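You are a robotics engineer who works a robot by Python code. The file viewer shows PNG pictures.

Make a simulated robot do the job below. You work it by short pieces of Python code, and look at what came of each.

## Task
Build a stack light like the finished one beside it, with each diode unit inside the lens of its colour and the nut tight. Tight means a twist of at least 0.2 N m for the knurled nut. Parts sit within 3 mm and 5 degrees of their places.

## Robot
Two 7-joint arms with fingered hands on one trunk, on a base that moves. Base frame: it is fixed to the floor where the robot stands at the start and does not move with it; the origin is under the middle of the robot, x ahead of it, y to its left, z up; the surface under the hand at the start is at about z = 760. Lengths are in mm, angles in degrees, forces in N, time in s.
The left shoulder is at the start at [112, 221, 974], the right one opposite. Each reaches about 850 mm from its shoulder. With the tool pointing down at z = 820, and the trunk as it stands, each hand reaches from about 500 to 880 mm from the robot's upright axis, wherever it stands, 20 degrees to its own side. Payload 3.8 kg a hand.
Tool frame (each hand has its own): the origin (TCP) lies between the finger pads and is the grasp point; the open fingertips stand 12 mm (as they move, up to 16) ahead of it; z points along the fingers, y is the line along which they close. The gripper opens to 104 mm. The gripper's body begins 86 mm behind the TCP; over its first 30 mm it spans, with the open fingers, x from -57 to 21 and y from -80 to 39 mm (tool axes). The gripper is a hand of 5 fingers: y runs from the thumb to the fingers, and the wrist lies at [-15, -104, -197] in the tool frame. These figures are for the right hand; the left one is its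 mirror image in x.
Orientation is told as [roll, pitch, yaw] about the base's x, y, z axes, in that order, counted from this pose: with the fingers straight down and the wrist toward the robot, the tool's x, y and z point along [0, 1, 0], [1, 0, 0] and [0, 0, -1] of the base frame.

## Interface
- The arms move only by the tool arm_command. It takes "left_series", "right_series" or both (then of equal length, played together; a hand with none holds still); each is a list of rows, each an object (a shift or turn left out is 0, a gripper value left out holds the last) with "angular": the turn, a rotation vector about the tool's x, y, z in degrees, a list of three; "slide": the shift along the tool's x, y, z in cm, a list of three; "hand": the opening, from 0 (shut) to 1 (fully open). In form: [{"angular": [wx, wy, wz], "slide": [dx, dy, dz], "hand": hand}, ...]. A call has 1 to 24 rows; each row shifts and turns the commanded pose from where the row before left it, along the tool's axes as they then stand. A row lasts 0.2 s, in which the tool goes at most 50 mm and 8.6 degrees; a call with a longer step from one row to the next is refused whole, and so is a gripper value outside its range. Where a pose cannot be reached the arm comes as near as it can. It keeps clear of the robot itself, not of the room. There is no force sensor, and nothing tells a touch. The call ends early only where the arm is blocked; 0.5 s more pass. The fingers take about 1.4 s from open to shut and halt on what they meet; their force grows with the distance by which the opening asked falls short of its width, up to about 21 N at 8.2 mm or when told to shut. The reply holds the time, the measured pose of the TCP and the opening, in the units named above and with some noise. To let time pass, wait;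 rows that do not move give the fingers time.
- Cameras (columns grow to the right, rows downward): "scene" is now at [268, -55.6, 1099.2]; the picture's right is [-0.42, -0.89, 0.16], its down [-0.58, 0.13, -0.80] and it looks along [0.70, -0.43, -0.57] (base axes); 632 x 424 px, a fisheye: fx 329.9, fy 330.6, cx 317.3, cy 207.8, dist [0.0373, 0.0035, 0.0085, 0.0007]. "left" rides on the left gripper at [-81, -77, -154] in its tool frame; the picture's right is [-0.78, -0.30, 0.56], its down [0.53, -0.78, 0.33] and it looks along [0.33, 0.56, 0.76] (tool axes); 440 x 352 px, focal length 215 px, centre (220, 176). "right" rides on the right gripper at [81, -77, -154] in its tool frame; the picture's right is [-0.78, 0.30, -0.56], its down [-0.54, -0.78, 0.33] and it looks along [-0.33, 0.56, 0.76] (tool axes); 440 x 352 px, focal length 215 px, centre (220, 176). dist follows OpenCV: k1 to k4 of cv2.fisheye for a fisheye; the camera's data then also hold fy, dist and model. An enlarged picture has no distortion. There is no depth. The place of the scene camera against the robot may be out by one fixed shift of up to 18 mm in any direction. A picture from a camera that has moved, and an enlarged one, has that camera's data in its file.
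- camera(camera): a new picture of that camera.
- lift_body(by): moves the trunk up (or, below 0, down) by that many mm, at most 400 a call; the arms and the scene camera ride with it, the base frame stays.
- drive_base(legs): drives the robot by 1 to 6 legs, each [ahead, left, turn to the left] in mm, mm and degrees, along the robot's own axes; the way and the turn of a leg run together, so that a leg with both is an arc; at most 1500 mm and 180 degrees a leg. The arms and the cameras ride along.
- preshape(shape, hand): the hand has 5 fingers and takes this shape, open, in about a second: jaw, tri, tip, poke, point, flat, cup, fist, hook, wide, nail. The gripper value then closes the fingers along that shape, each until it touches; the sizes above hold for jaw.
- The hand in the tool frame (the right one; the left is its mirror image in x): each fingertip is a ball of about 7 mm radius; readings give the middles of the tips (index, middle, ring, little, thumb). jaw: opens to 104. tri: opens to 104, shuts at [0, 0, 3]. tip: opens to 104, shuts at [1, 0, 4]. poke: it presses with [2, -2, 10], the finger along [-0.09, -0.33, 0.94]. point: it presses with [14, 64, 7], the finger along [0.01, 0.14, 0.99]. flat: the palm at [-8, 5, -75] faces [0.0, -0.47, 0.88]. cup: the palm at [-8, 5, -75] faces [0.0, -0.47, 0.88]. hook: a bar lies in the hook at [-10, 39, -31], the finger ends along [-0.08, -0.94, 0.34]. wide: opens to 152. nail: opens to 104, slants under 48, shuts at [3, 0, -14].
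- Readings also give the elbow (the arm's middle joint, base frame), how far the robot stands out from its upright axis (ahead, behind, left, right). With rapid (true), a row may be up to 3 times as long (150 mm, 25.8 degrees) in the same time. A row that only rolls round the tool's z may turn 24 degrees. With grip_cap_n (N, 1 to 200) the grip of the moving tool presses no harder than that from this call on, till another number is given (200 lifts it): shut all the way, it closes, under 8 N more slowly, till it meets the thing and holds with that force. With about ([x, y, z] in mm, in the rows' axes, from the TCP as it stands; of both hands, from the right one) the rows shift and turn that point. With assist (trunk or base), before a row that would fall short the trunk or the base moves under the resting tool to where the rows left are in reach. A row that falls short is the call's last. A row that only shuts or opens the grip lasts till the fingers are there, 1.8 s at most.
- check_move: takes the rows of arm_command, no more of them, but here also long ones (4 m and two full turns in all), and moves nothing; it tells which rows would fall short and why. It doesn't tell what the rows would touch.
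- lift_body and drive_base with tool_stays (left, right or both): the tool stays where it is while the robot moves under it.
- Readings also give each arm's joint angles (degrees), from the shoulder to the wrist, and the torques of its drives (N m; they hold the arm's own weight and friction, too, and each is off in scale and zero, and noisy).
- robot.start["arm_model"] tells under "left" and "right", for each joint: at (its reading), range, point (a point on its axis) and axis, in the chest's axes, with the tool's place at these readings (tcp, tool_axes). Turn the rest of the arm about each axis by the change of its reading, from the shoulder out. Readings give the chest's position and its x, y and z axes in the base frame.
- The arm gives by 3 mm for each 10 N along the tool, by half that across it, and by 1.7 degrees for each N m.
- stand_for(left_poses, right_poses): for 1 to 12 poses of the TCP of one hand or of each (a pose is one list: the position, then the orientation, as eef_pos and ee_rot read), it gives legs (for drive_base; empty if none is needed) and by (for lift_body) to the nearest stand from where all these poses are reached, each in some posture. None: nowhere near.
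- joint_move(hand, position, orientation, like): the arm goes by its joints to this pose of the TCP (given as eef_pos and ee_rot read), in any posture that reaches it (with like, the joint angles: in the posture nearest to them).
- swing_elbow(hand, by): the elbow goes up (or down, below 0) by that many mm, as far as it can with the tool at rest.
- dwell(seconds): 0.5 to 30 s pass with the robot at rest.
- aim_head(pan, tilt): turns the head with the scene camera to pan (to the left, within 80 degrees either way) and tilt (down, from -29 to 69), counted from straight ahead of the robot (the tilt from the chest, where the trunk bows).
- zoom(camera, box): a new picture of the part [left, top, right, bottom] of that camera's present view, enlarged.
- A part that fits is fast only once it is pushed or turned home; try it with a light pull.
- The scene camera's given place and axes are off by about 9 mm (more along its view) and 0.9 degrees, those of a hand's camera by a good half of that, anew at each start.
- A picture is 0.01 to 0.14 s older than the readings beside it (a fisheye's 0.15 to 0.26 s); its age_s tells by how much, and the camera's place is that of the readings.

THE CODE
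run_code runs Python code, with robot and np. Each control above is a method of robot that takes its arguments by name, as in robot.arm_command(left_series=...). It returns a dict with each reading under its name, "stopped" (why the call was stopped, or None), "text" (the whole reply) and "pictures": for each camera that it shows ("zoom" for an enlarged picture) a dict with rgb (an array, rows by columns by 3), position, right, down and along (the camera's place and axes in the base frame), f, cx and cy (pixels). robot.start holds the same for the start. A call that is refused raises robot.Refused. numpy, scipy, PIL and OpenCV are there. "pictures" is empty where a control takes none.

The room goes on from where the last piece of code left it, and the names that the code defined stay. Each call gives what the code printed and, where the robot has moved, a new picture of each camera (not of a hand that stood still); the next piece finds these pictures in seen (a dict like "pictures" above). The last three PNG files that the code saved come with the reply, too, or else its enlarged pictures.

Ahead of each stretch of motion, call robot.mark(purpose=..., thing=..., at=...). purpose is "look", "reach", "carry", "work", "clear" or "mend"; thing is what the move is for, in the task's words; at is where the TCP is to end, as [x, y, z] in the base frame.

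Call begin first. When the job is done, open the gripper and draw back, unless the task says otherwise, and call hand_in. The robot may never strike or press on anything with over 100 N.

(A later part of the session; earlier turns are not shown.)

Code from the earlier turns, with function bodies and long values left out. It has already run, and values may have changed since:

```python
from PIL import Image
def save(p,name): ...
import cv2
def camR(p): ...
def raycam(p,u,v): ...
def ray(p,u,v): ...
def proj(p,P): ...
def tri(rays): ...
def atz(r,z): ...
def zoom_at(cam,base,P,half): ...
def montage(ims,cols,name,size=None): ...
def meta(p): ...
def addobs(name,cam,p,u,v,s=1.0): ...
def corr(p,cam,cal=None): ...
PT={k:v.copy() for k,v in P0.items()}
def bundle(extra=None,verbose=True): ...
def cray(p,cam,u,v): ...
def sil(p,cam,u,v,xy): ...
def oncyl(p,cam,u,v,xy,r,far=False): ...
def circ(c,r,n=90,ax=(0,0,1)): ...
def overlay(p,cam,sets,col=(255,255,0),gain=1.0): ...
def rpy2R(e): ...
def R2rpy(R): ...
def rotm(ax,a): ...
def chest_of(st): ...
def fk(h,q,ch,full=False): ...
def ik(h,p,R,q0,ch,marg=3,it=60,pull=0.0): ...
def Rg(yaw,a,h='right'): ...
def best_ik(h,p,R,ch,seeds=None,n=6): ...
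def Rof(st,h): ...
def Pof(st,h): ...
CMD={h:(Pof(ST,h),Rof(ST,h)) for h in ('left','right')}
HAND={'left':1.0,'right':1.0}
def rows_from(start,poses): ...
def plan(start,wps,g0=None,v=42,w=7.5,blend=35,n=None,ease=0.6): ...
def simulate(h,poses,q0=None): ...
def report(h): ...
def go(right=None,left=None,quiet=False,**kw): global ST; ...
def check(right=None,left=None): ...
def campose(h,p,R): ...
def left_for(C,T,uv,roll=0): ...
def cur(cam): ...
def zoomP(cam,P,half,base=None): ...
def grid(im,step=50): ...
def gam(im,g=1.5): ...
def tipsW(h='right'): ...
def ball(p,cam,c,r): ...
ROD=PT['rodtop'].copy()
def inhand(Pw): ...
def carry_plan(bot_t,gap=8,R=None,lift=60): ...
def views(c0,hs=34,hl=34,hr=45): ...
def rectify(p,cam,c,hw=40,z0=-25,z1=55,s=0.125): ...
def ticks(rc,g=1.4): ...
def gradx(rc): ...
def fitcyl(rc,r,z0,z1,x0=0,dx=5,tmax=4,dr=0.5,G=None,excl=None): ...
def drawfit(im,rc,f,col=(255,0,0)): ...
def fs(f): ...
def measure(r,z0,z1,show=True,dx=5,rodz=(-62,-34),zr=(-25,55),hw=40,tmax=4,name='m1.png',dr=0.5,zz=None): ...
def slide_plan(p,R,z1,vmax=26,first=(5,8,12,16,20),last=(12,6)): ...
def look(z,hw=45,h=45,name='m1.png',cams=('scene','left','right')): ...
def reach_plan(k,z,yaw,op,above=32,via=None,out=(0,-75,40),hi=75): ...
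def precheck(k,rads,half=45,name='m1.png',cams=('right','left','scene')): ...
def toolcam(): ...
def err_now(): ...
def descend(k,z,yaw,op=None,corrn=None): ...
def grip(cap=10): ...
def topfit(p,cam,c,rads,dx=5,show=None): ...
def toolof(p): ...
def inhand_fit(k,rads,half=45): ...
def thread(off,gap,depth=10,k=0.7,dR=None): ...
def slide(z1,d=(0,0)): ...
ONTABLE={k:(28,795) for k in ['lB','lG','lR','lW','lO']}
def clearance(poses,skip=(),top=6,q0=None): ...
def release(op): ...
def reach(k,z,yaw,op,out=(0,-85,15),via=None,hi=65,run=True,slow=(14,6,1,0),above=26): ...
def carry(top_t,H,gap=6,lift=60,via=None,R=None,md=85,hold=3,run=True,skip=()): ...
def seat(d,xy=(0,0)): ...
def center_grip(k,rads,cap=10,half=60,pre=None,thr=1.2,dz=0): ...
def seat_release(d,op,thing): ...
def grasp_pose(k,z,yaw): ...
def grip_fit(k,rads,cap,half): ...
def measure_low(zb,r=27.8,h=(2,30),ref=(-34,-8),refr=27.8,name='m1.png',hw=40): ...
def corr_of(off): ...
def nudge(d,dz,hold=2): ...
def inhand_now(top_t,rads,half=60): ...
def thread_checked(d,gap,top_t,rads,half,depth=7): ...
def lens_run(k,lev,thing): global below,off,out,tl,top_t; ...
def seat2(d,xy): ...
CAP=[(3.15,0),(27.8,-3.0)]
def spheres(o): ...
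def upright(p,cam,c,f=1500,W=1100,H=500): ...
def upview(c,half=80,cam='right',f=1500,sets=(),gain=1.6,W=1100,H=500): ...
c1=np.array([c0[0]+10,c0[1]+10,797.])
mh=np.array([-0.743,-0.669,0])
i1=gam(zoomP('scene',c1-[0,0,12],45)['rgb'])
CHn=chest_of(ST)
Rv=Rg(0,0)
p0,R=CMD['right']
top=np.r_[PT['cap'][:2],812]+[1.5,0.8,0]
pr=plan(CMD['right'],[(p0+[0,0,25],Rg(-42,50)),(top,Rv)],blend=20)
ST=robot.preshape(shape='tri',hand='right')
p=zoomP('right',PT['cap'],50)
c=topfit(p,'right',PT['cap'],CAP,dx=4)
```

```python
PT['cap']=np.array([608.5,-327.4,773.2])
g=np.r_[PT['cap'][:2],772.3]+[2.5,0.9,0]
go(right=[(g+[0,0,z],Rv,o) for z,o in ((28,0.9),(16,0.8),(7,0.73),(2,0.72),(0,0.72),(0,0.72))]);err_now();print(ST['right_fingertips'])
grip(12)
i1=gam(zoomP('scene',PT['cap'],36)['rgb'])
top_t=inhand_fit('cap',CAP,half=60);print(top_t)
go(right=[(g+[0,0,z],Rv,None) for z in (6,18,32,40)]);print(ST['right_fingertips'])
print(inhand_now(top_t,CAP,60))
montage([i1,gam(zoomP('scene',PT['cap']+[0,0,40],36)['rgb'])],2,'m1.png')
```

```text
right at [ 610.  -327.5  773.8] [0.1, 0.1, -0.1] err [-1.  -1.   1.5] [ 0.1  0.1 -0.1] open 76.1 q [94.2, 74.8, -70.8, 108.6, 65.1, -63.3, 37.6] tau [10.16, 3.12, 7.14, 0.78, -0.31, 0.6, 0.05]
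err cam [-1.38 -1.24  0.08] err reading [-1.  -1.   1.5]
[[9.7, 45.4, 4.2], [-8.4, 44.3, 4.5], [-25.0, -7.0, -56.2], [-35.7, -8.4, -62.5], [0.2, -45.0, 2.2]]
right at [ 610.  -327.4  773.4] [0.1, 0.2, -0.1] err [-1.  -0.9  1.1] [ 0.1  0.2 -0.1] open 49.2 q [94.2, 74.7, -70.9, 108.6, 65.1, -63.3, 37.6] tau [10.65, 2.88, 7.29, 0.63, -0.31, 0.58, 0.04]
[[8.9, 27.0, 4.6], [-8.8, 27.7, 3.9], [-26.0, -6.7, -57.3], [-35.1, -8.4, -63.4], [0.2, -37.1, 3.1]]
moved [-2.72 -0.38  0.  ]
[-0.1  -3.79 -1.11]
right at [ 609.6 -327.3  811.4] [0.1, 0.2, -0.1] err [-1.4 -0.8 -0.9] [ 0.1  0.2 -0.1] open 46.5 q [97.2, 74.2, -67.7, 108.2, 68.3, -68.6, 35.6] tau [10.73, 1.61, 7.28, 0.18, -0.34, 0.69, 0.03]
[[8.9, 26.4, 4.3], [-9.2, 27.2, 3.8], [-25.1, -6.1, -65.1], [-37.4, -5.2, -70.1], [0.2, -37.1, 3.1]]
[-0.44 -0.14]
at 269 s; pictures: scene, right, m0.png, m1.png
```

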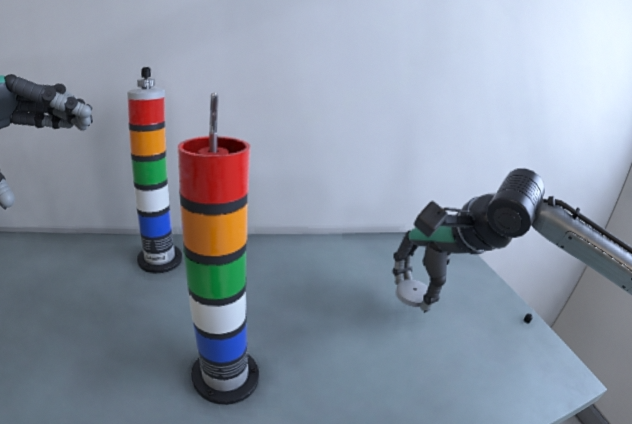

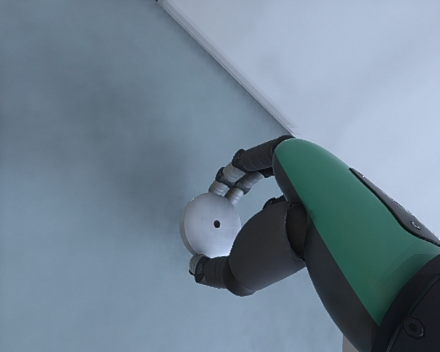

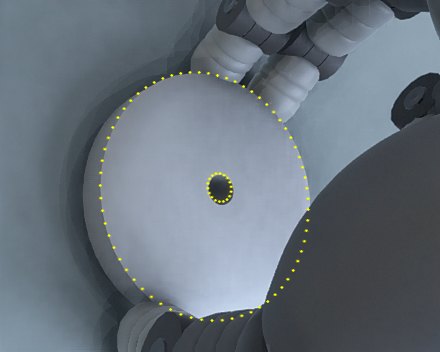

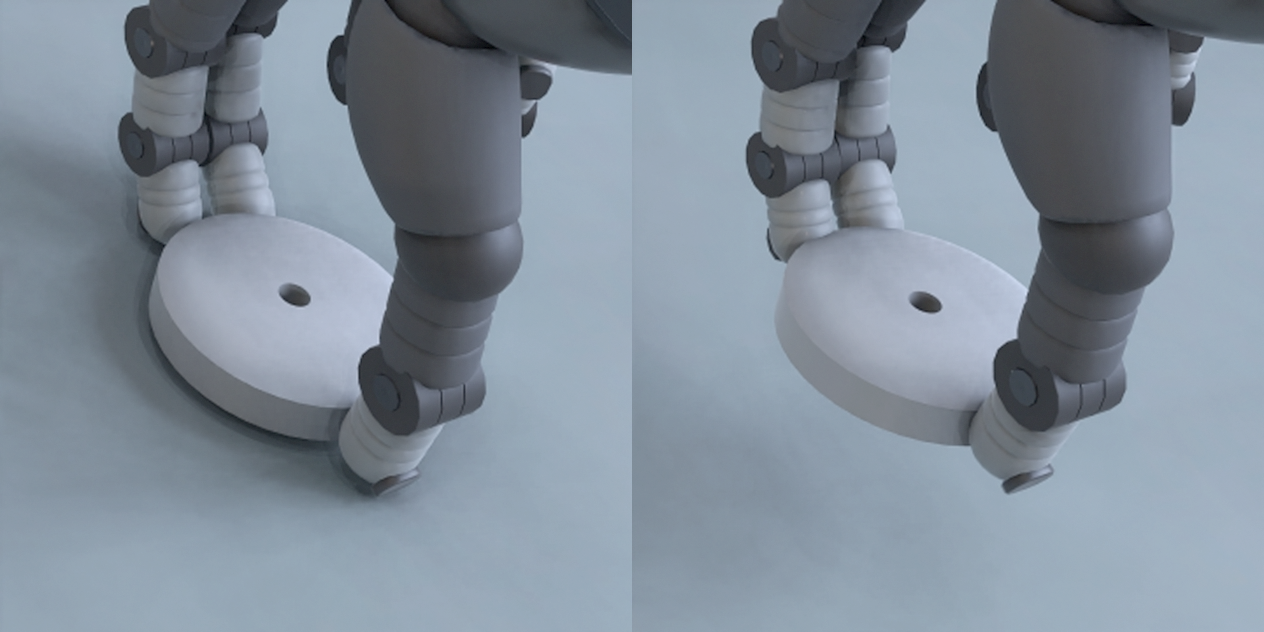

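```python
del ONTABLE['cap']
robot.mark(purpose='carry',thing='grey cap',at=[551,-41,1054])
Rc_=Rg(8,0)
pr=carry(top_t,15.7,gap=8,md=100,lift=30,R=Rc_);print(ST['right_fingertips'])
off,tl,out=measure(27.9,13,19,zr=(-15,35),tmax=0)
```

```text
16 rows, ik 0.0; rod-thumb 10@12; rod-idx 12@12; rod-curl 48@12; table-idx 49@0; table-thumb 49@0; stack-idx 49@12
part-rod 8.0
right at [ 551.9  -41.1 1102.9] [0.0, 0.3, 7.9] err [ 0.56 -1.03 -1.17] [-0.04  0.3  -0.1 ] open 45.6 q [140.4, 25.3, -69.2, 85.7, 84.1, -102.9, 52.2] tau [13.47, 0.45, 5.58, -2.16, -0.54, 0.5, 0.02]
[[8.9, 26.4, 4.3], [-9.2, 27.2, 3.8], [-25.1, -3.6, -65.7], [-37.3, -5.2, -70.7], [0.2, -37.1, 3.1]]
scene rod x -1.30 t 0.0 R 3.00 | part x -1.38 t 0.0 R 27.98
left rod x -0.52 t 0.0 R 3.05 | part x 0.24 t 0.0 R 27.52
offset at mid height [-0.77  0.09] lean of top (deg) toward x,y [-0. -0.]
at 273 s; pictures: scene, right, m1.png
```

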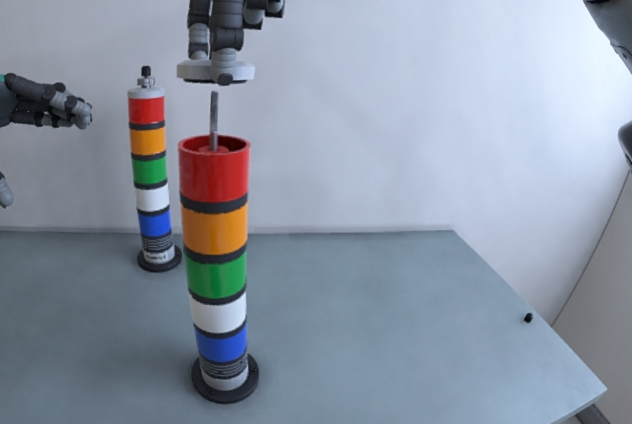

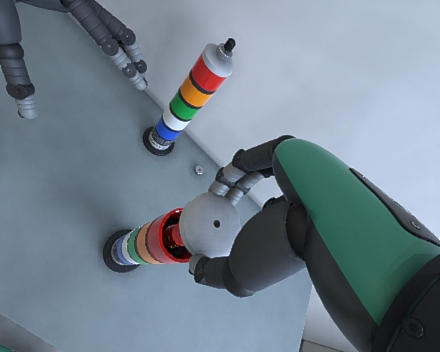

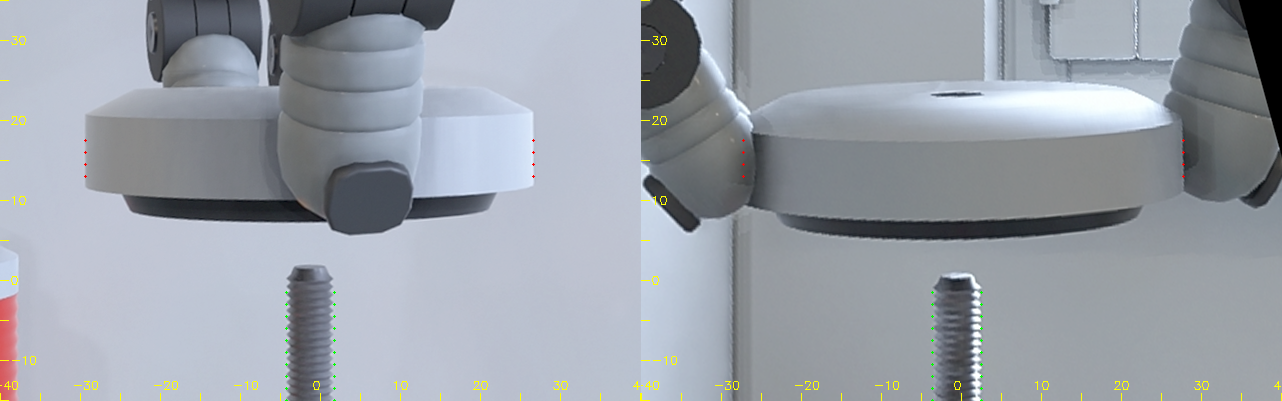

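```python
below=CMD['right'][0][2]-(ROD[2]+6.7)-1.0
ok=thread_checked((0.3,-0.2),6.7,top_t,CAP,60,depth=6.5)
off,tl,out=measure(27.9,0,6,zr=(-20,25),tmax=0,name='m2.png')
if ok and np.linalg.norm(off)<1.5:
    p,R=CMD['right'];z1=1041.6-3.0+below-0.6;L=p[2]-z1
    go(right=[(p-[0,0,L*f],R,None) for f in (0.1,0.25,0.45,0.65,0.82,0.93,1,1,1)])
    look(1050,hw=40,h=35,cams=('scene','left'))
```

```text
right at [ 550.5  -40.2 1089.5] [0.0, 0.3, 7.9] err [-1.14  0.07 -1.37] [-0.04  0.3  -0.1 ] open 45.6 q [139.0, 26.3, -69.4, 88.2, 83.5, -102.1, 53.5] tau [13.08, 0.51, 5.45, -2.12, -0.54, 0.54, 0.08]
in-hand before/after [-0.56 -0.2 ] [-0.56 -0.32]
scene rod x -1.48 t 0.0 R 3.00 | part x -2.16 t 0.0 R 27.98
left rod x -0.70 t 0.0 R 3.05 | part x -0.24 t 0.0 R 27.52
offset at mid height [-0.5   0.68] lean of top (deg) toward x,y [-0. -0.]
right at [ 550.4  -40.1 1052.2] [0.0, 0.2, 7.9] err [-1.24  0.17 -0.69] [-0.03  0.2  -0.1 ] open 45.6 q [135.0, 29.1, -70.1, 95.1, 81.7, -100.0, 56.8] tau [12.96, -0.61, 5.75, -1.53, -0.12, 0.42, 0.04]
at 276 s; pictures: scene, right, m2.png, m1.png
```

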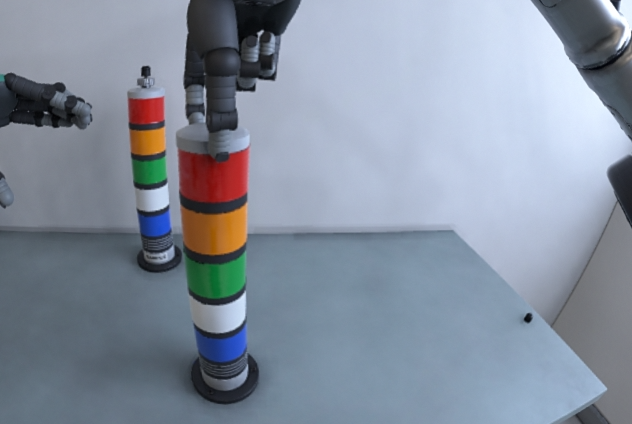

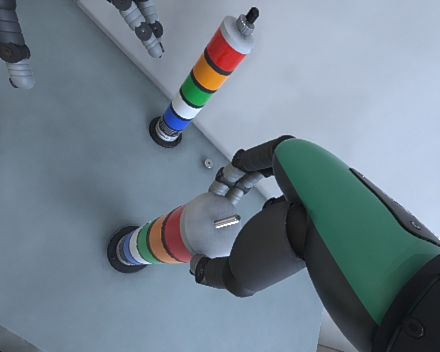

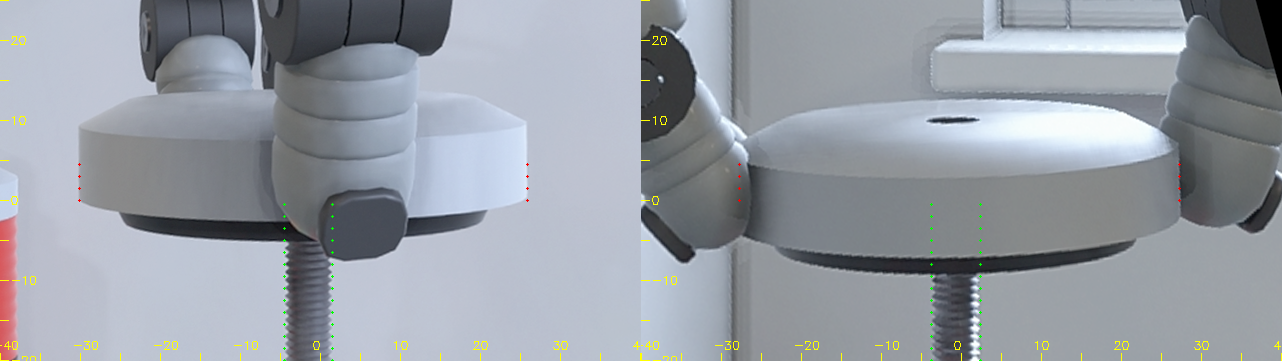

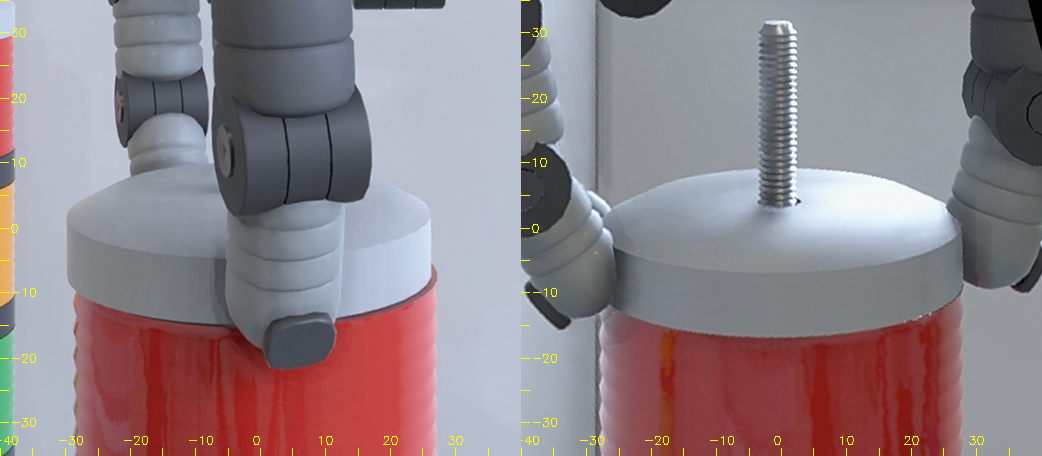

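```python
STACK=[(41,766),(28,1054)]
def spheres(o):
    y=o*104/2+8
    return {'idx':[(9,y,5,8),(-9,y,5,8),(9,y+4,-18,10),(-9,y+4,-18,10),(9,max(y+6,35),-40,11),(-9,max(y+6,35),-40,11),(10,max(y,45),-60,12),(-10,max(y,45),-60,12),(12,35,-90,14)],
     'thumb':[(0,-y,4,9),(0,-y-4,-18,12),(2,-max(y,35),-50,14),(3,-42,-80,22)],
     'curl':[(-26,0,-42,9),(-28,25,-36,11),(-42,0,-50,9),(-45,22,-46,11),(-46,20,-80,13)],
     'palm':[(-15,0,-105,38),(-15,-35,-115,38),(-15,-70,-153,42),(-15,-104,-197,55)],'cam':[(85,-84,-163,31),(45,-75,-155,15)]}
HAND['right']=0.70
p0,R=CMD['right']
for yaw in (0,10,20):
    Rn=Rg(yaw,0);g=np.r_[PT['nut'][:2],773.]-Rn@[0,-2,0]
    pr=plan(CMD['right'],[(p0+[0,-10,50],R,0.70),(np.array([640,-130,1090.]),Rg(15,0),0.5),(np.array([770,-120,900.]),Rn,0.42),(g+[0,0,60],Rn,0.42),(g+[0,0,25],Rn,0.42)],g0=0.7)+[(g,Rn,0.42)]
    clearance(pr,top=9);print(np.round(simulate('right',pr)[-1][0]));check(right=pr)
HAND['right']=0.0
```

```text
15 rows, ik 0.0; table-idx 2@14; table-thumb 2@14; stack-thumb 4@0; nut-thumb 6@14; wall-idx 11@12; nut-idx 12@14; stack-idx 13@0; rod-curl 24@0; rod-thumb 26@1
[109.   4. -83.  32.  64. -59.  33.]
every row is in reach
right fingertips at the last pose, as now bent (base frame): [[842.0, -61.0, 768.0], [842.0, -79.0, 768.0], [811.0, -95.0, 838.0], [810.0, -107.0, 843.0], [778.0, -70.0, 769.0]]
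15 rows, ik 0.0; table-idx 2@14; table-thumb 2@14; stack-thumb 4@0; nut-thumb 6@14; wall-idx 11@12; nut-idx 12@14; stack-idx 13@0; rod-curl 24@0; wall-curl 25@12
[109.   5. -80.  32.  69. -57.  19.]
every row is in reach
right fingertips at the last pose, as now bent (base frame): [[840.0, -56.0, 768.0], [843.0, -74.0, 768.0], [816.0, -95.0, 838.0], [817.0, -107.0, 843.0], [779.0, -76.0, 769.0]]
15 rows, ik 0.0; table-idx 2@14; table-thumb 2@14; stack-thumb 4@0; nut-thumb 6@14; wall-idx 12@12; nut-idx 12@14; stack-idx 13@0; wall-curl 18@12; rod-curl 24@0
[108.   4. -77.  27.  75. -56.   2.]
every row is in reach
right fingertips at the last pose, as now bent (base frame): [[837.0, -52.0, 768.0], [844.0, -69.0, 768.0], [820.0, -94.0, 838.0], [823.0, -106.0, 843.0], [780.0, -82.0, 769.0]]
at 276 s; pictures: scene
```

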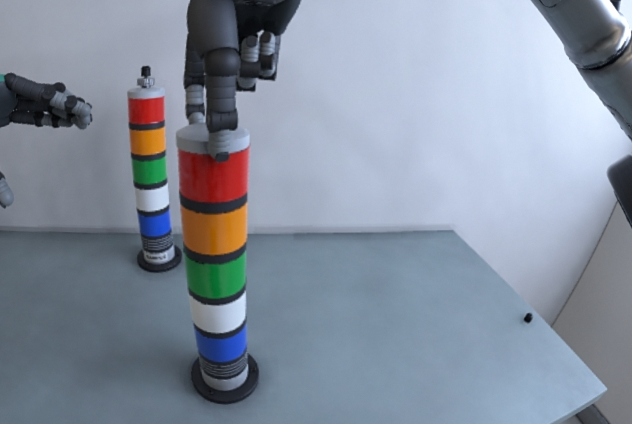

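```python
seat_release(0,0.72,'grey cap')
p0,R=CMD['right'];Rn=Rg(12,0);g=np.r_[PT['nut'][:2],773.]-Rn@[0,-2,0]+[0.8,0.6,0]
pr=plan(CMD['right'],[(p0+[0,-6,55],R,0.72),(np.array([640,-130,1090.]),Rg(15,0),0.5),(np.array([770,-120,900.]),Rn,0.42),(g+[0,0,60],Rn,0.42),(g+[0,0,22],Rn,0.42)],g0=0.72);pr+=[pr[-1]]
clearance(pr)
robot.mark(purpose='reach',thing='knurled nut',at=[float(x) for x in np.round(g)])
go(right=pr);err_now();print(ST['right_elbow'],ST['right_fingertips'])
NUT=[(3.1,0),(12.6,-0.4)]
p=zoomP('right',PT['nut'],40);c=topfit(p,'right',PT['nut'],NUT,dx=4);print(c,PT['nut'])
Image.fromarray(overlay(p,'right',[circ(c+[0,0,dz],r,int(12+2*r)) for r,dz in NUT],gain=1.3)).save('m2.png')
look(1050,hw=40,h=35,cams=('scene','left'))
```

```text
15 rows, ik 0.0; stack-thumb 5@0; wall-idx 10@12; stack-idx 14@0; nut-thumb 15@13; nut-idx 20@14; wall-curl 22@12
right at [815.4 -69.7 792.5] [-0.1, 0.1, 11.9] err [-1.69 -0.67 -2.5 ] [-0.12  0.08 -0.1 ] open 43.8 q [110.3, 5.0, -79.4, 30.6, 70.9, -58.5, 15.4] tau [20.06, -0.48, 3.45, 1.38, -0.14, 0.7, 0.09]
err cam [-2.3  -0.83 -3.57] err reading [-1.69 -0.67 -2.5 ]
[409.3, -216.2, 970.0] [[9.0, 28.9, 3.9], [-8.4, 29.4, 3.6], [-25.2, -7.2, -55.0], [-35.8, -7.9, -62.1], [0.8, -30.5, 2.8]]
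[812.44 -71.11 771.82] [814.34 -70.05 771.82]
at 282 s; pictures: scene, right, m2.png, m1.png
```

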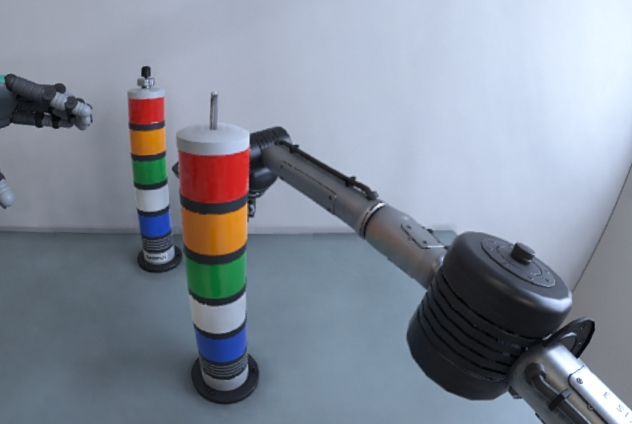

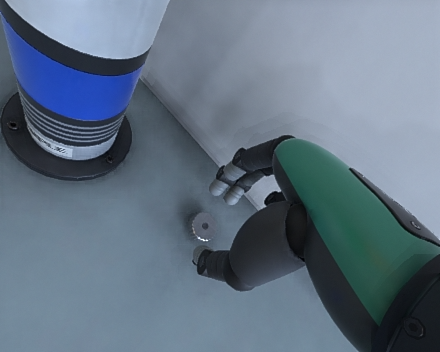

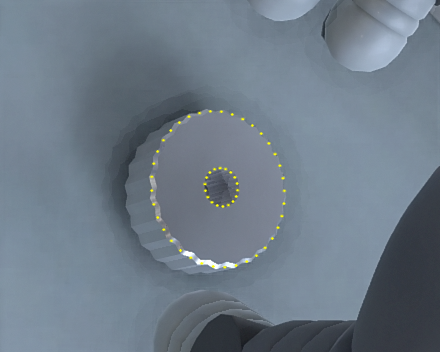

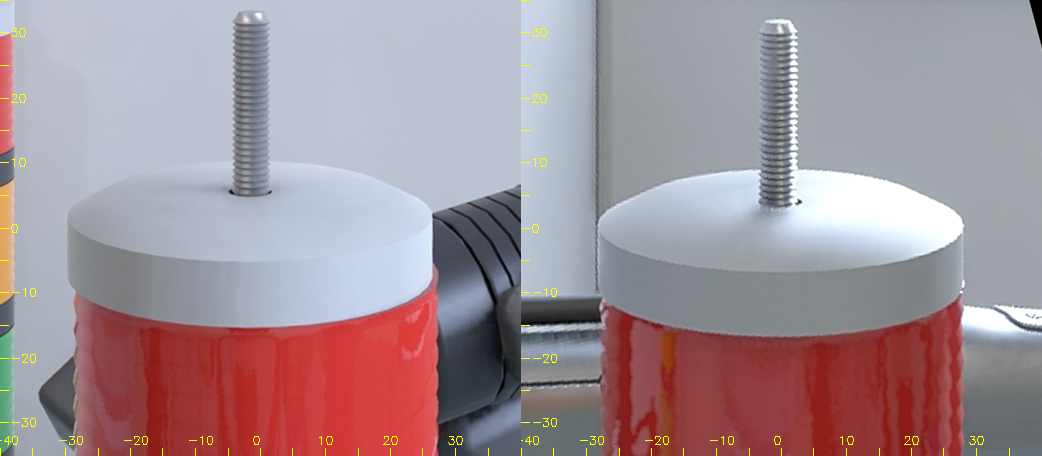

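```python
tp,tR=toolof(p);d=c-(tp+tR@[0,-1.5,0]);print(d)
PT['nut']=c.copy()
p0,R=CMD['right'];g=p0+np.r_[d[:2],-19.3]
go(right=[(g+[0,0,z],R,0.38) for z in (12,5,1,0,0)]);err_now()
p=zoomP('right',PT['nut'],45);tp,tR=toolof(p);c=topfit(p,'right',PT['nut'],NUT,dx=4);print('nut in tool',tR.T@(c-tp))
i1=overlay(p,'right',[circ(c+[0,0,dz],r,int(12+2*r)) for r,dz in NUT],gain=1.3)
Image.fromarray(i1).save('m1.png')
```

```text
[ -0.89  -0.94 -19.61]
right at [815.4 -70.2 773.3] [-0.1, 0.1, 11.9] err [-0.8  -0.23 -2.4 ] [-0.12  0.08 -0.1 ] open 39.4 q [108.5, 5.4, -79.5, 31.2, 70.0, -57.0, 16.0] tau [20.14, -0.17, 3.59, 1.74, -0.13, 0.67, 0.02]
err cam [ 0.27 -1.57 -1.36] err reading [-0.8  -0.23 -2.4 ]
nut in tool [-1.22 -1.6   2.53]
at 283 s; pictures: scene, right, m1.png
```

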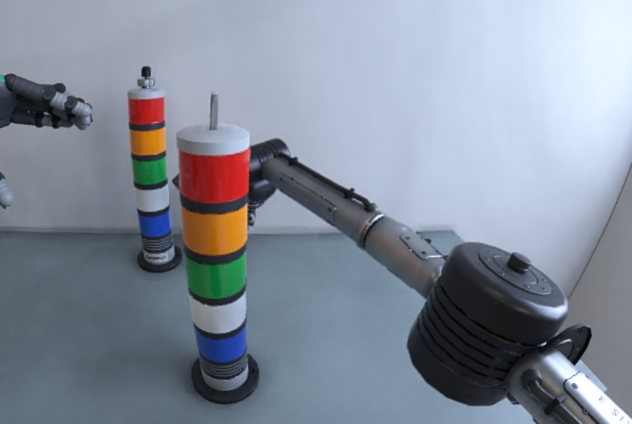

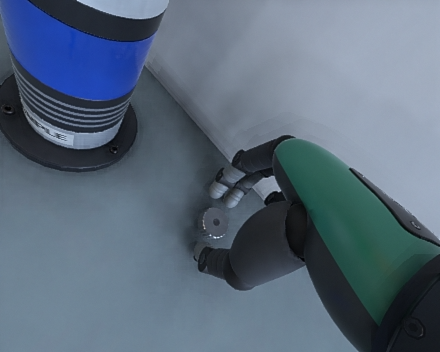

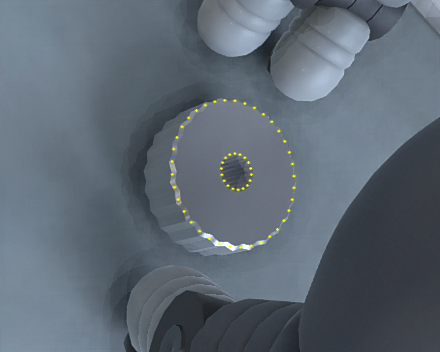

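```python
PT['nut']=c.copy()
grip(10)
top_t=inhand_fit('nut',NUT,half=45);print(top_t)
p0,R=CMD['right']
robot.mark(purpose='carry',thing='knurled nut',at=[549,-41,1097])
go(right=[(p0+[-z*0.15,-z*0.15,z],R,None) for z in (6,18,32,42)]);print(ST['right_fingertips'])
print(inhand_now(top_t,NUT,45))
tp,tR=toolcam();Image.fromarray(upview(tp+tR@top_t,half=50,f=2000,W=700,H=500)).save('m1.png')
```

```text
right at [815.3 -70.1 773.6] [-0.1, 0.1, 11.9] err [-0.9  -0.13 -2.1 ] [-0.12  0.08 -0.1 ] open 19.8 q [108.5, 5.4, -79.5, 31.2, 70.0, -57.0, 16.0] tau [19.47, -0.39, 3.47, 1.53, -0.13, 0.6, 0.03]
[[7.7, 15.1, 4.2], [-8.5, 15.3, 4.5], [-25.2, -7.2, -55.0], [-36.6, -8.1, -62.4], [-0.1, -21.1, 3.3]]
moved [-0.44 -0.2   0.  ]
[-1.32 -2.09  2.84]
right at [808.5 -76.8 816.7] [-0.1, 0.0, 11.9] err [-1.4  -0.53 -1.  ] [-0.1  -0.02 -0.1 ] open 17.7 q [111.6, 8.5, -78.0, 36.5, 69.6, -61.7, 17.5] tau [19.77, -0.69, 4.06, 1.26, -0.07, 0.7, 0.02]
[[8.8, 13.2, 4.9], [-9.3, 16.2, 4.0], [-25.1, -6.2, -64.1], [-37.2, -6.3, -68.4], [-0.5, -19.0, 3.1]]
[ 1.66 -0.14]
at 285 s; pictures: scene, right, m0.png, m1.png
```

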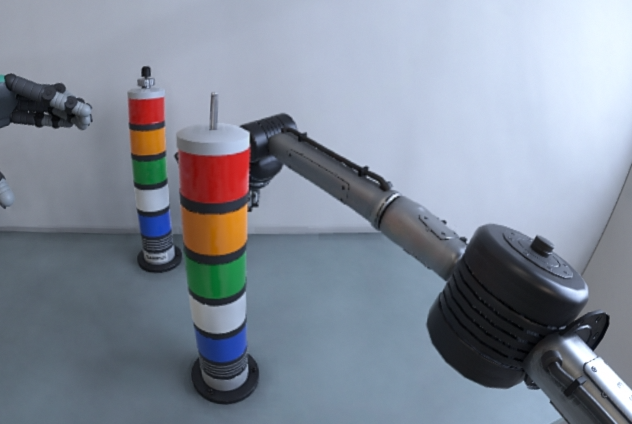

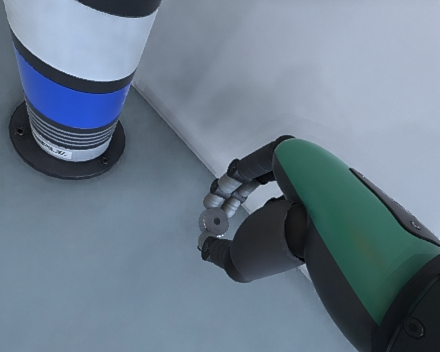

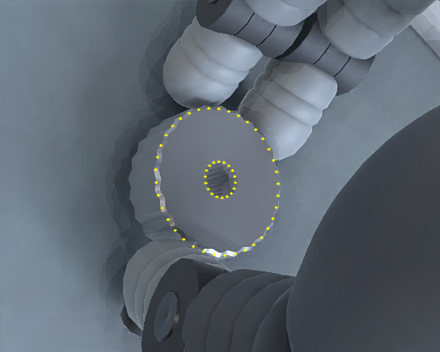

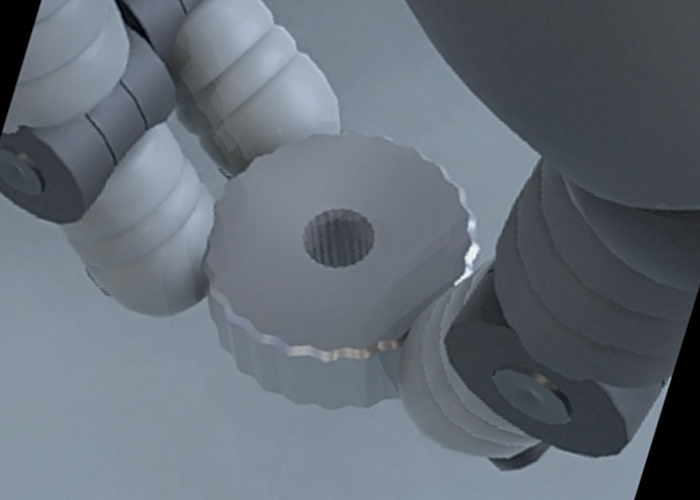

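```python
dd=inhand_now(top_t,NUT,45);top_t=top_t+CMD['right'][1].T@np.r_[dd,0];print(top_t)
del ONTABLE['nut']
Rc_=Rg(8,0);HAND['right']=0.2
pr=carry(top_t,13.5,gap=7,md=70,lift=20,R=Rc_,via=[(np.array([770,-110,940.]),Rg(12,0))],run=False)
HAND['right']=0.0
go(right=pr);print(ST['right_fingertips'])
def rodfit(c,b,z0=-24,z1=-4):
    p=zoomP(c,ROD+[0,0,-8],30,b);rr=rectify(p,c,ROD,hw=10,z0=z0-2,z1=z1+2,s=0.08)
    rr['im']=cv2.blur(rr['im'],(1,25));return fitcyl(rr,2.75,z0,z1,tmax=0,dx=3,dr=0.15)
def sideviews(zr=(-12,28),hw=20,name='m1.png',g=1.4):
    ims=[];o={}
    for c in ('scene','left'):
        b=cur(c);p=zoomP(c,ROD+[0,0,np.mean(zr)],max(30,(hw*1.6 if c=='scene' else hw*1.2),(zr[1]-zr[0])*(0.75 if c=='scene' else 0.55)),b)
        rc=rectify(p,c,ROD,hw=hw,z0=zr[0],z1=zr[1],s=hw/320);o[c]=rc;ims.append(ticks(rc,g))
    montage(ims,2,name);return o
o=sideviews()
for c in o: print(c,fs(rodfit(c,cur(c))))
```

```text
[-1.79 -0.56  2.84]
16 rows, ik 0.0; rod-thumb 15@12; wall-idx 17@0; rod-idx 17@12; wall-curl 29@0; wall-palm 33@0; stack-idx 38@12
part-rod 7.0
right at [ 547.9  -38.9 1102.8] [-0.1, 0.0, 8.3] err [-0.   -0.05 -2.03] [-0.1  -0.01  0.3 ] open 0.0 q [140.1, 25.3, -68.4, 86.4, 83.8, -103.2, 52.4] tau [13.35, -0.21, 5.08, -2.32, -0.49, 0.51, 0.02]
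[[7.8, 3.0, 3.2], [-10.1, 2.9, 2.1], [-25.1, -4.7, -65.0], [-38.0, -6.7, -70.4], [0.5, -3.6, 2.1]]
scene x -1.26 t 0.0 R 2.60
left x -0.42 t 0.0 R 2.70
at 289 s; pictures: scene, right, m1.png
```

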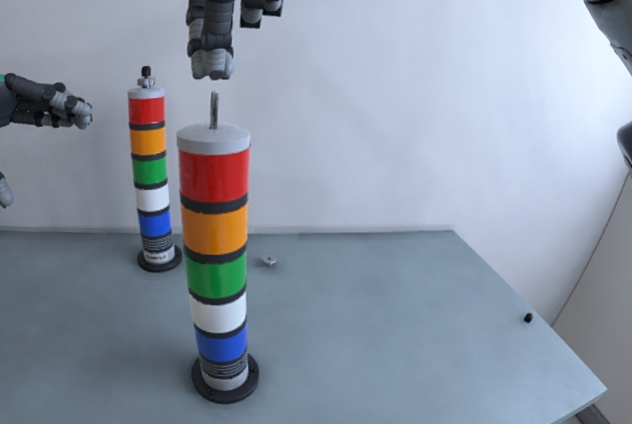

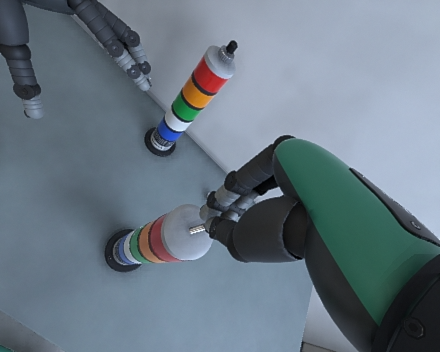

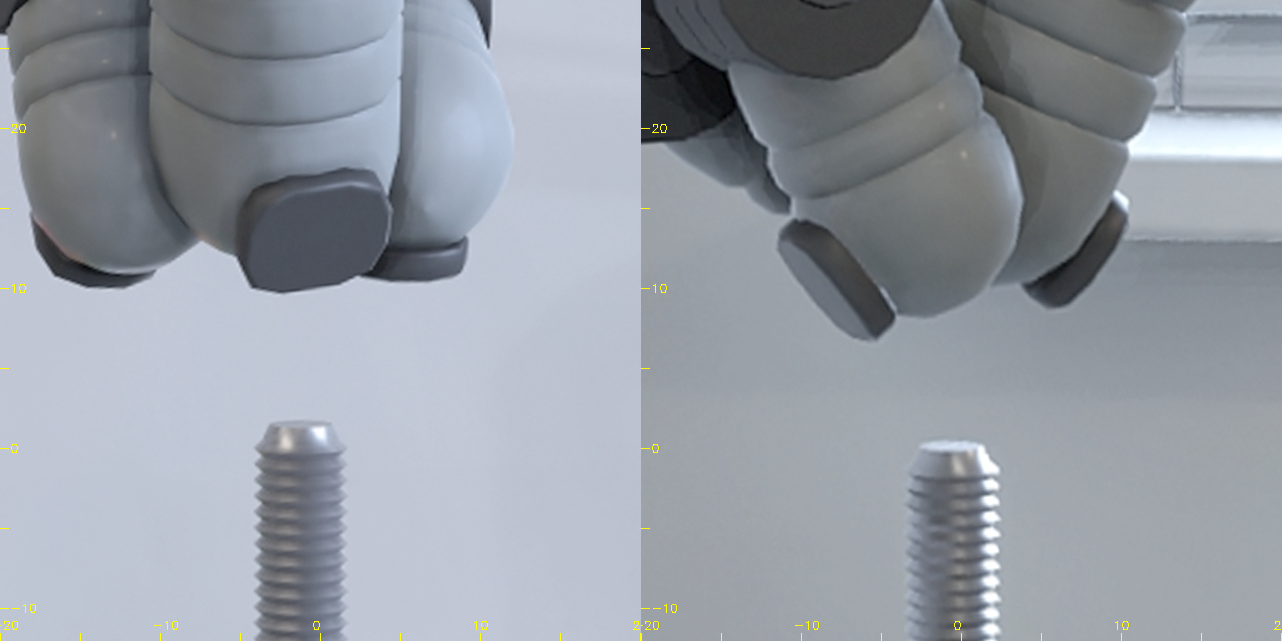

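```python
b=cur('scene');P=atz(cray(b,'scene',269,260),768);print(P)
ps=zoomP('scene',P,20,b);pl_=zoomP('left',P,20);pr_=zoomP('right',P,25)
montage([gam(ps['rgb'],1.3),gam(pl_['rgb'],1.3),gam(pr_['rgb'],1.3)],3,'m1.png')
```

```text
[ 776.63 -134.63  768.  ]
at 289 s; pictures: m1.png
```

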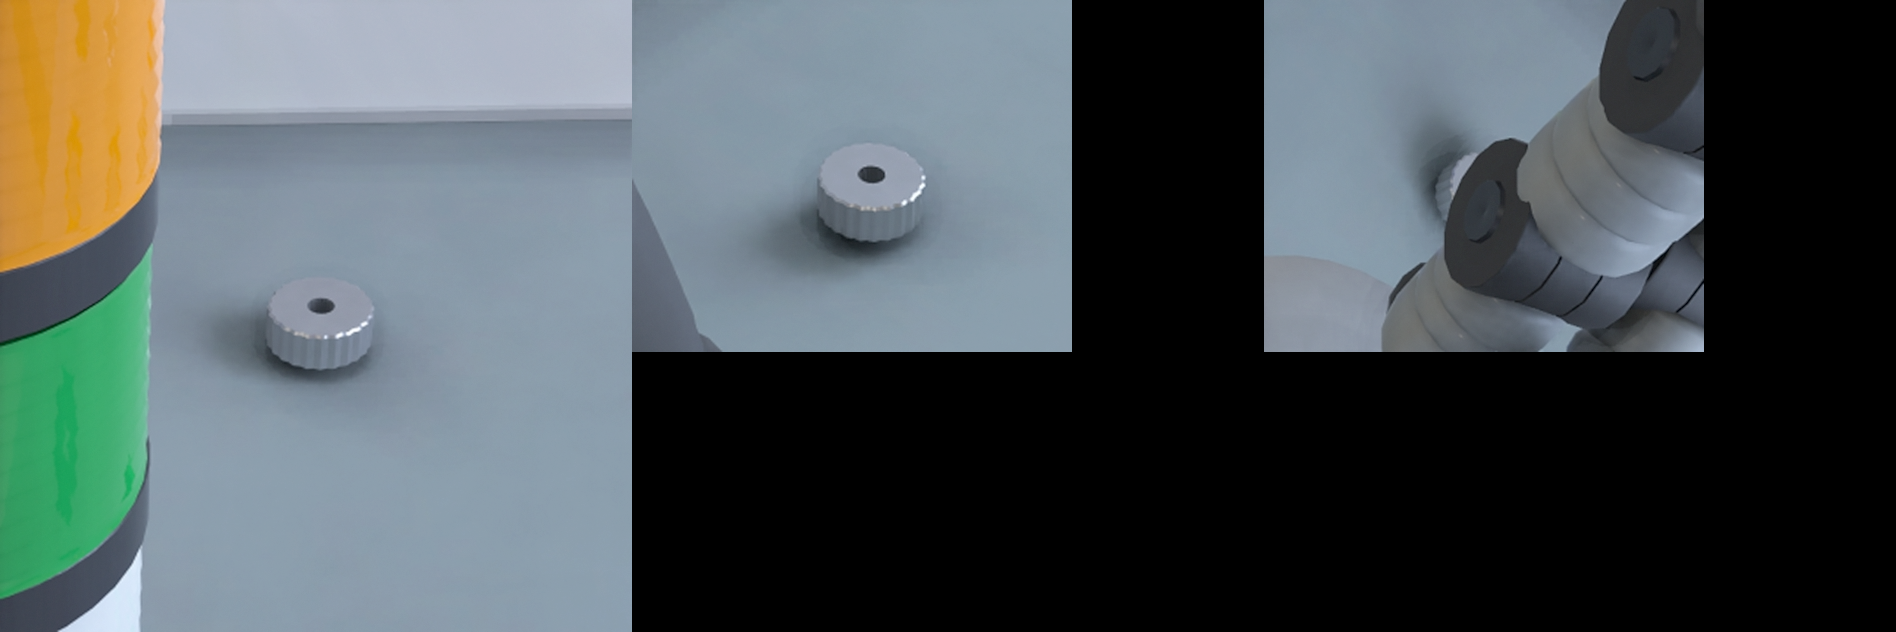

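```python
c=atz(cray(pl_,'left',239.5,175),771.8);c=topfit(pl_,'left',c,NUT,dx=2);print(c,atz(cray(ps,'scene',321,306),771.8))
PT['nut']=c;ONTABLE['nut']=(13,772)
p0,R=CMD['right'];Rn=Rg(25,0);g=np.r_[PT['nut'][:2],773.]-Rn@[-0.3,-1.5,0]+[0.8,0.6,0]
pr=plan(CMD['right'],[(p0+[45,-55,5],R,0.25),(np.array([735,-140,950.]),Rn,0.40),(g+[0,0,60],Rn,0.40),(g+[0,0,20],Rn,0.40)],g0=0.0);pr+=[pr[-1]]
clearance(pr)
robot.mark(purpose='mend',thing='knurled nut',at=[float(x) for x in np.round(g)])
go(right=pr);err_now()
p=zoomP('right',PT['nut'],40);c=topfit(p,'right',PT['nut'],NUT,dx=4);print(c)
tp,tR=toolof(p);d=c-(tp+tR@[-0.3,-1.5,0]);print(d)
montage([overlay(p,'right',[circ(c+[0,0,dz],r,int(12+2*r)) for r,dz in NUT],gain=1.3),gam(zoomP('left',PT['nut']+[0,0,8],30)['rgb'])],2,'m1.png')
```

```text
[ 770.8  -135.74  771.8 ] [ 774.4  -134.75  771.8 ]
13 rows, ik 0.0; rod-thumb 12@0; nut-thumb 13@11; rod-idx 16@0; nut-idx 17@11; table-idx 22@11; table-thumb 22@11
right at [ 771.3 -136.5  792.8] [0.0, -0.1, 24.9] err [-1.53 -2.26 -0.2 ] [ 0.04 -0.09 -0.1 ] open 40.9 q [106.0, 27.5, -75.5, 58.5, 76.2, -60.7, 5.5] tau [18.92, 0.1, 6.15, 1.71, 0.04, 0.71, 0.0]
err cam [-2.47 -3.69  0.75] err reading [-1.53 -2.26 -0.2 ]
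[ 769.14 -138.    771.8 ]
[  0.01   0.83 -21.94]
at 292 s; pictures: scene, right, m1.png
```

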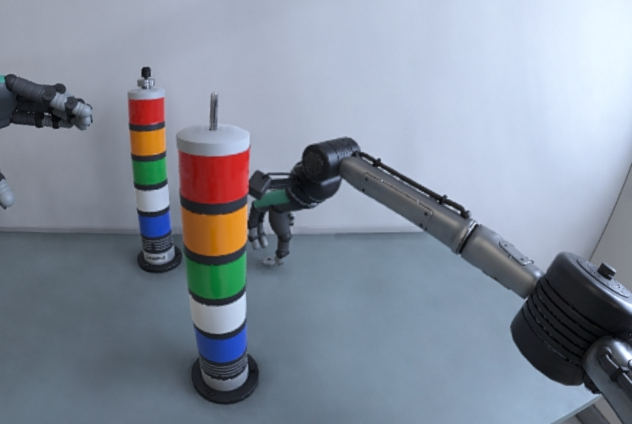

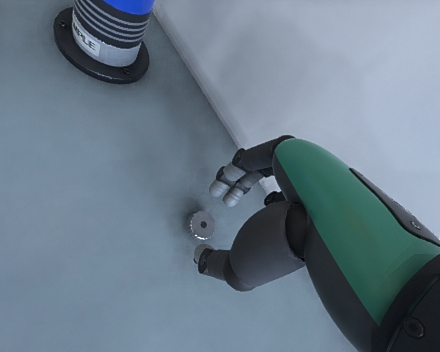

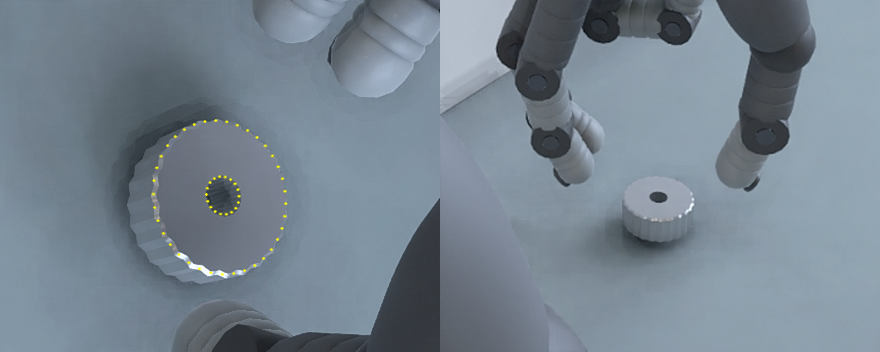

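```python
p0,R=CMD['right'];g=p0+np.r_[-0.3,0.0,-22.6]
go(right=[(g+[0,0,z],R,0.37) for z in (14,7,2.5,0.5,0,0)]);err_now();print(ST['right_fingertips'])
p=zoomP('right',PT['nut'],45);tp,tR=toolof(p);c=topfit(p,'right',PT['nut'],NUT,dx=4);print('nut in tool',tR.T@(c-tp))
montage([overlay(p,'right',[circ(c+[0,0,dz],r,int(12+2*r)) for r,dz in NUT],gain=1.3),gam(zoomP('left',PT['nut'],20)['rgb']),gam(zoomP('scene',PT['nut'],20)['rgb'])],3,'m1.png')
```

```text
right at [ 770.9 -135.9  772.4] [0.0, -0.1, 24.9] err [-1.63 -1.66  2.  ] [ 0.04 -0.09 -0.1 ] open 39.3 q [103.8, 27.5, -75.6, 58.6, 75.2, -58.7, 5.7] tau [16.24, -0.5, 4.46, 0.74, -0.02, 0.31, -0.03]
err cam [-1.36 -1.88  2.2 ] err reading [-1.63 -1.66  2.  ]
[[9.7, 25.9, 4.2], [-9.2, 25.7, 4.1], [-24.3, -7.0, -55.8], [-36.6, -8.1, -62.6], [-0.7, -27.4, 3.1]]
nut in tool [-0.73 -1.19  0.8 ]
at 293 s; pictures: scene, right, m1.png
```

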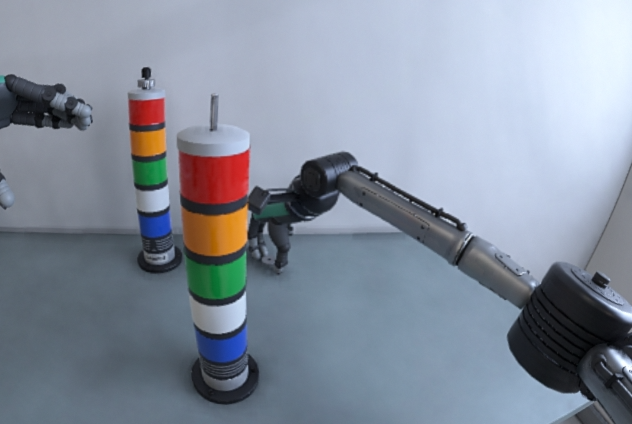

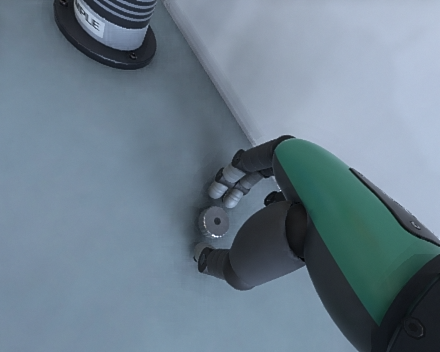

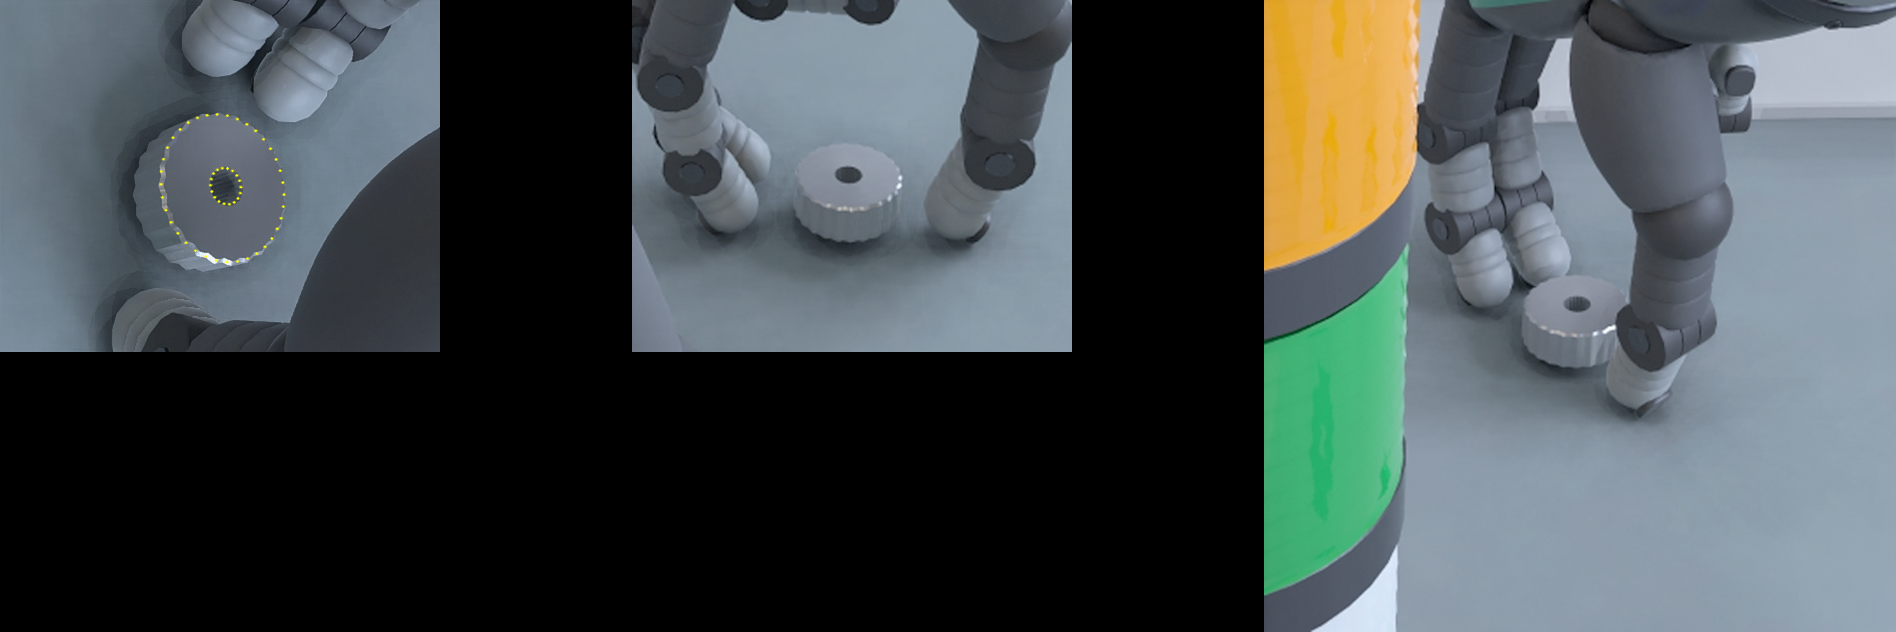

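```python
PT['nut']=c.copy()
grip(5)
top_t=inhand_fit('nut',NUT,half=45);print(top_t)
i0=gam(zoomP('left',PT['nut'],20)['rgb'])
p0,R=CMD['right']
go(right=[(p0+[0,0,z],R,None) for z in (4,11,17,17)]);print(ST['right_fingertips'],inhand_now(top_t,NUT,45))
i1=gam(zoomP('left',PT['nut']+[0,0,15],20)['rgb'])
ST=robot.dwell(seconds=3.0);print(ST['right_opening'],ST['right_fingertips'],inhand_now(top_t,NUT,45))
i2=gam(zoomP('left',PT['nut']+[0,0,15],20)['rgb'])
tp,tR=toolcam();montage([i0,i1,i2,upview(tp+tR@top_t,half=50,f=1600,W=440,H=352)],4,'m1.png')
```

```text
right at [ 769.7 -134.5  773. ] [0.1, 0.2, 24.9] err [-2.83 -0.26  2.6 ] [ 0.01  0.22 -0.1 ] open 26.2 q [103.8, 27.4, -75.6, 58.5, 75.2, -58.9, 5.6] tau [16.29, -0.74, 4.6, 0.89, -0.07, 0.61, -0.04]
[[8.9, 18.4, 4.0], [-9.1, 18.2, 4.2], [-24.3, -7.0, -55.8], [-36.6, -8.1, -62.6], [-0.6, -24.6, 3.0]]
moved [-0.86 -0.14  0.  ]
[-0.58 -1.35  1.  ]
right at [ 772.8 -135.1  788. ] [0.0, -0.1, 24.9] err [ 0.27 -0.86  0.6 ] [ 0.04 -0.09 -0.1 ] open 15.8 q [105.1, 27.0, -74.8, 58.1, 75.4, -60.4, 5.4] tau [18.93, 0.03, 5.97, 1.83, -0.01, 0.83, 0.03]
[[7.8, 14.1, 6.2], [-8.9, 13.7, 3.8], [-24.7, -6.8, -63.1], [-35.7, -6.5, -67.7], [0.1, -21.7, 3.8]] [-0.74 -0.08]
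16.0 [[7.8, 12.8, 3.9], [-8.9, 13.7, 3.8], [-25.4, -5.5, -64.1], [-35.8, -6.4, -68.7], [-1.4, -21.5, 2.9]] [-0.62 -0.62]
at 299 s; pictures: scene, right, m0.png, m1.png
```

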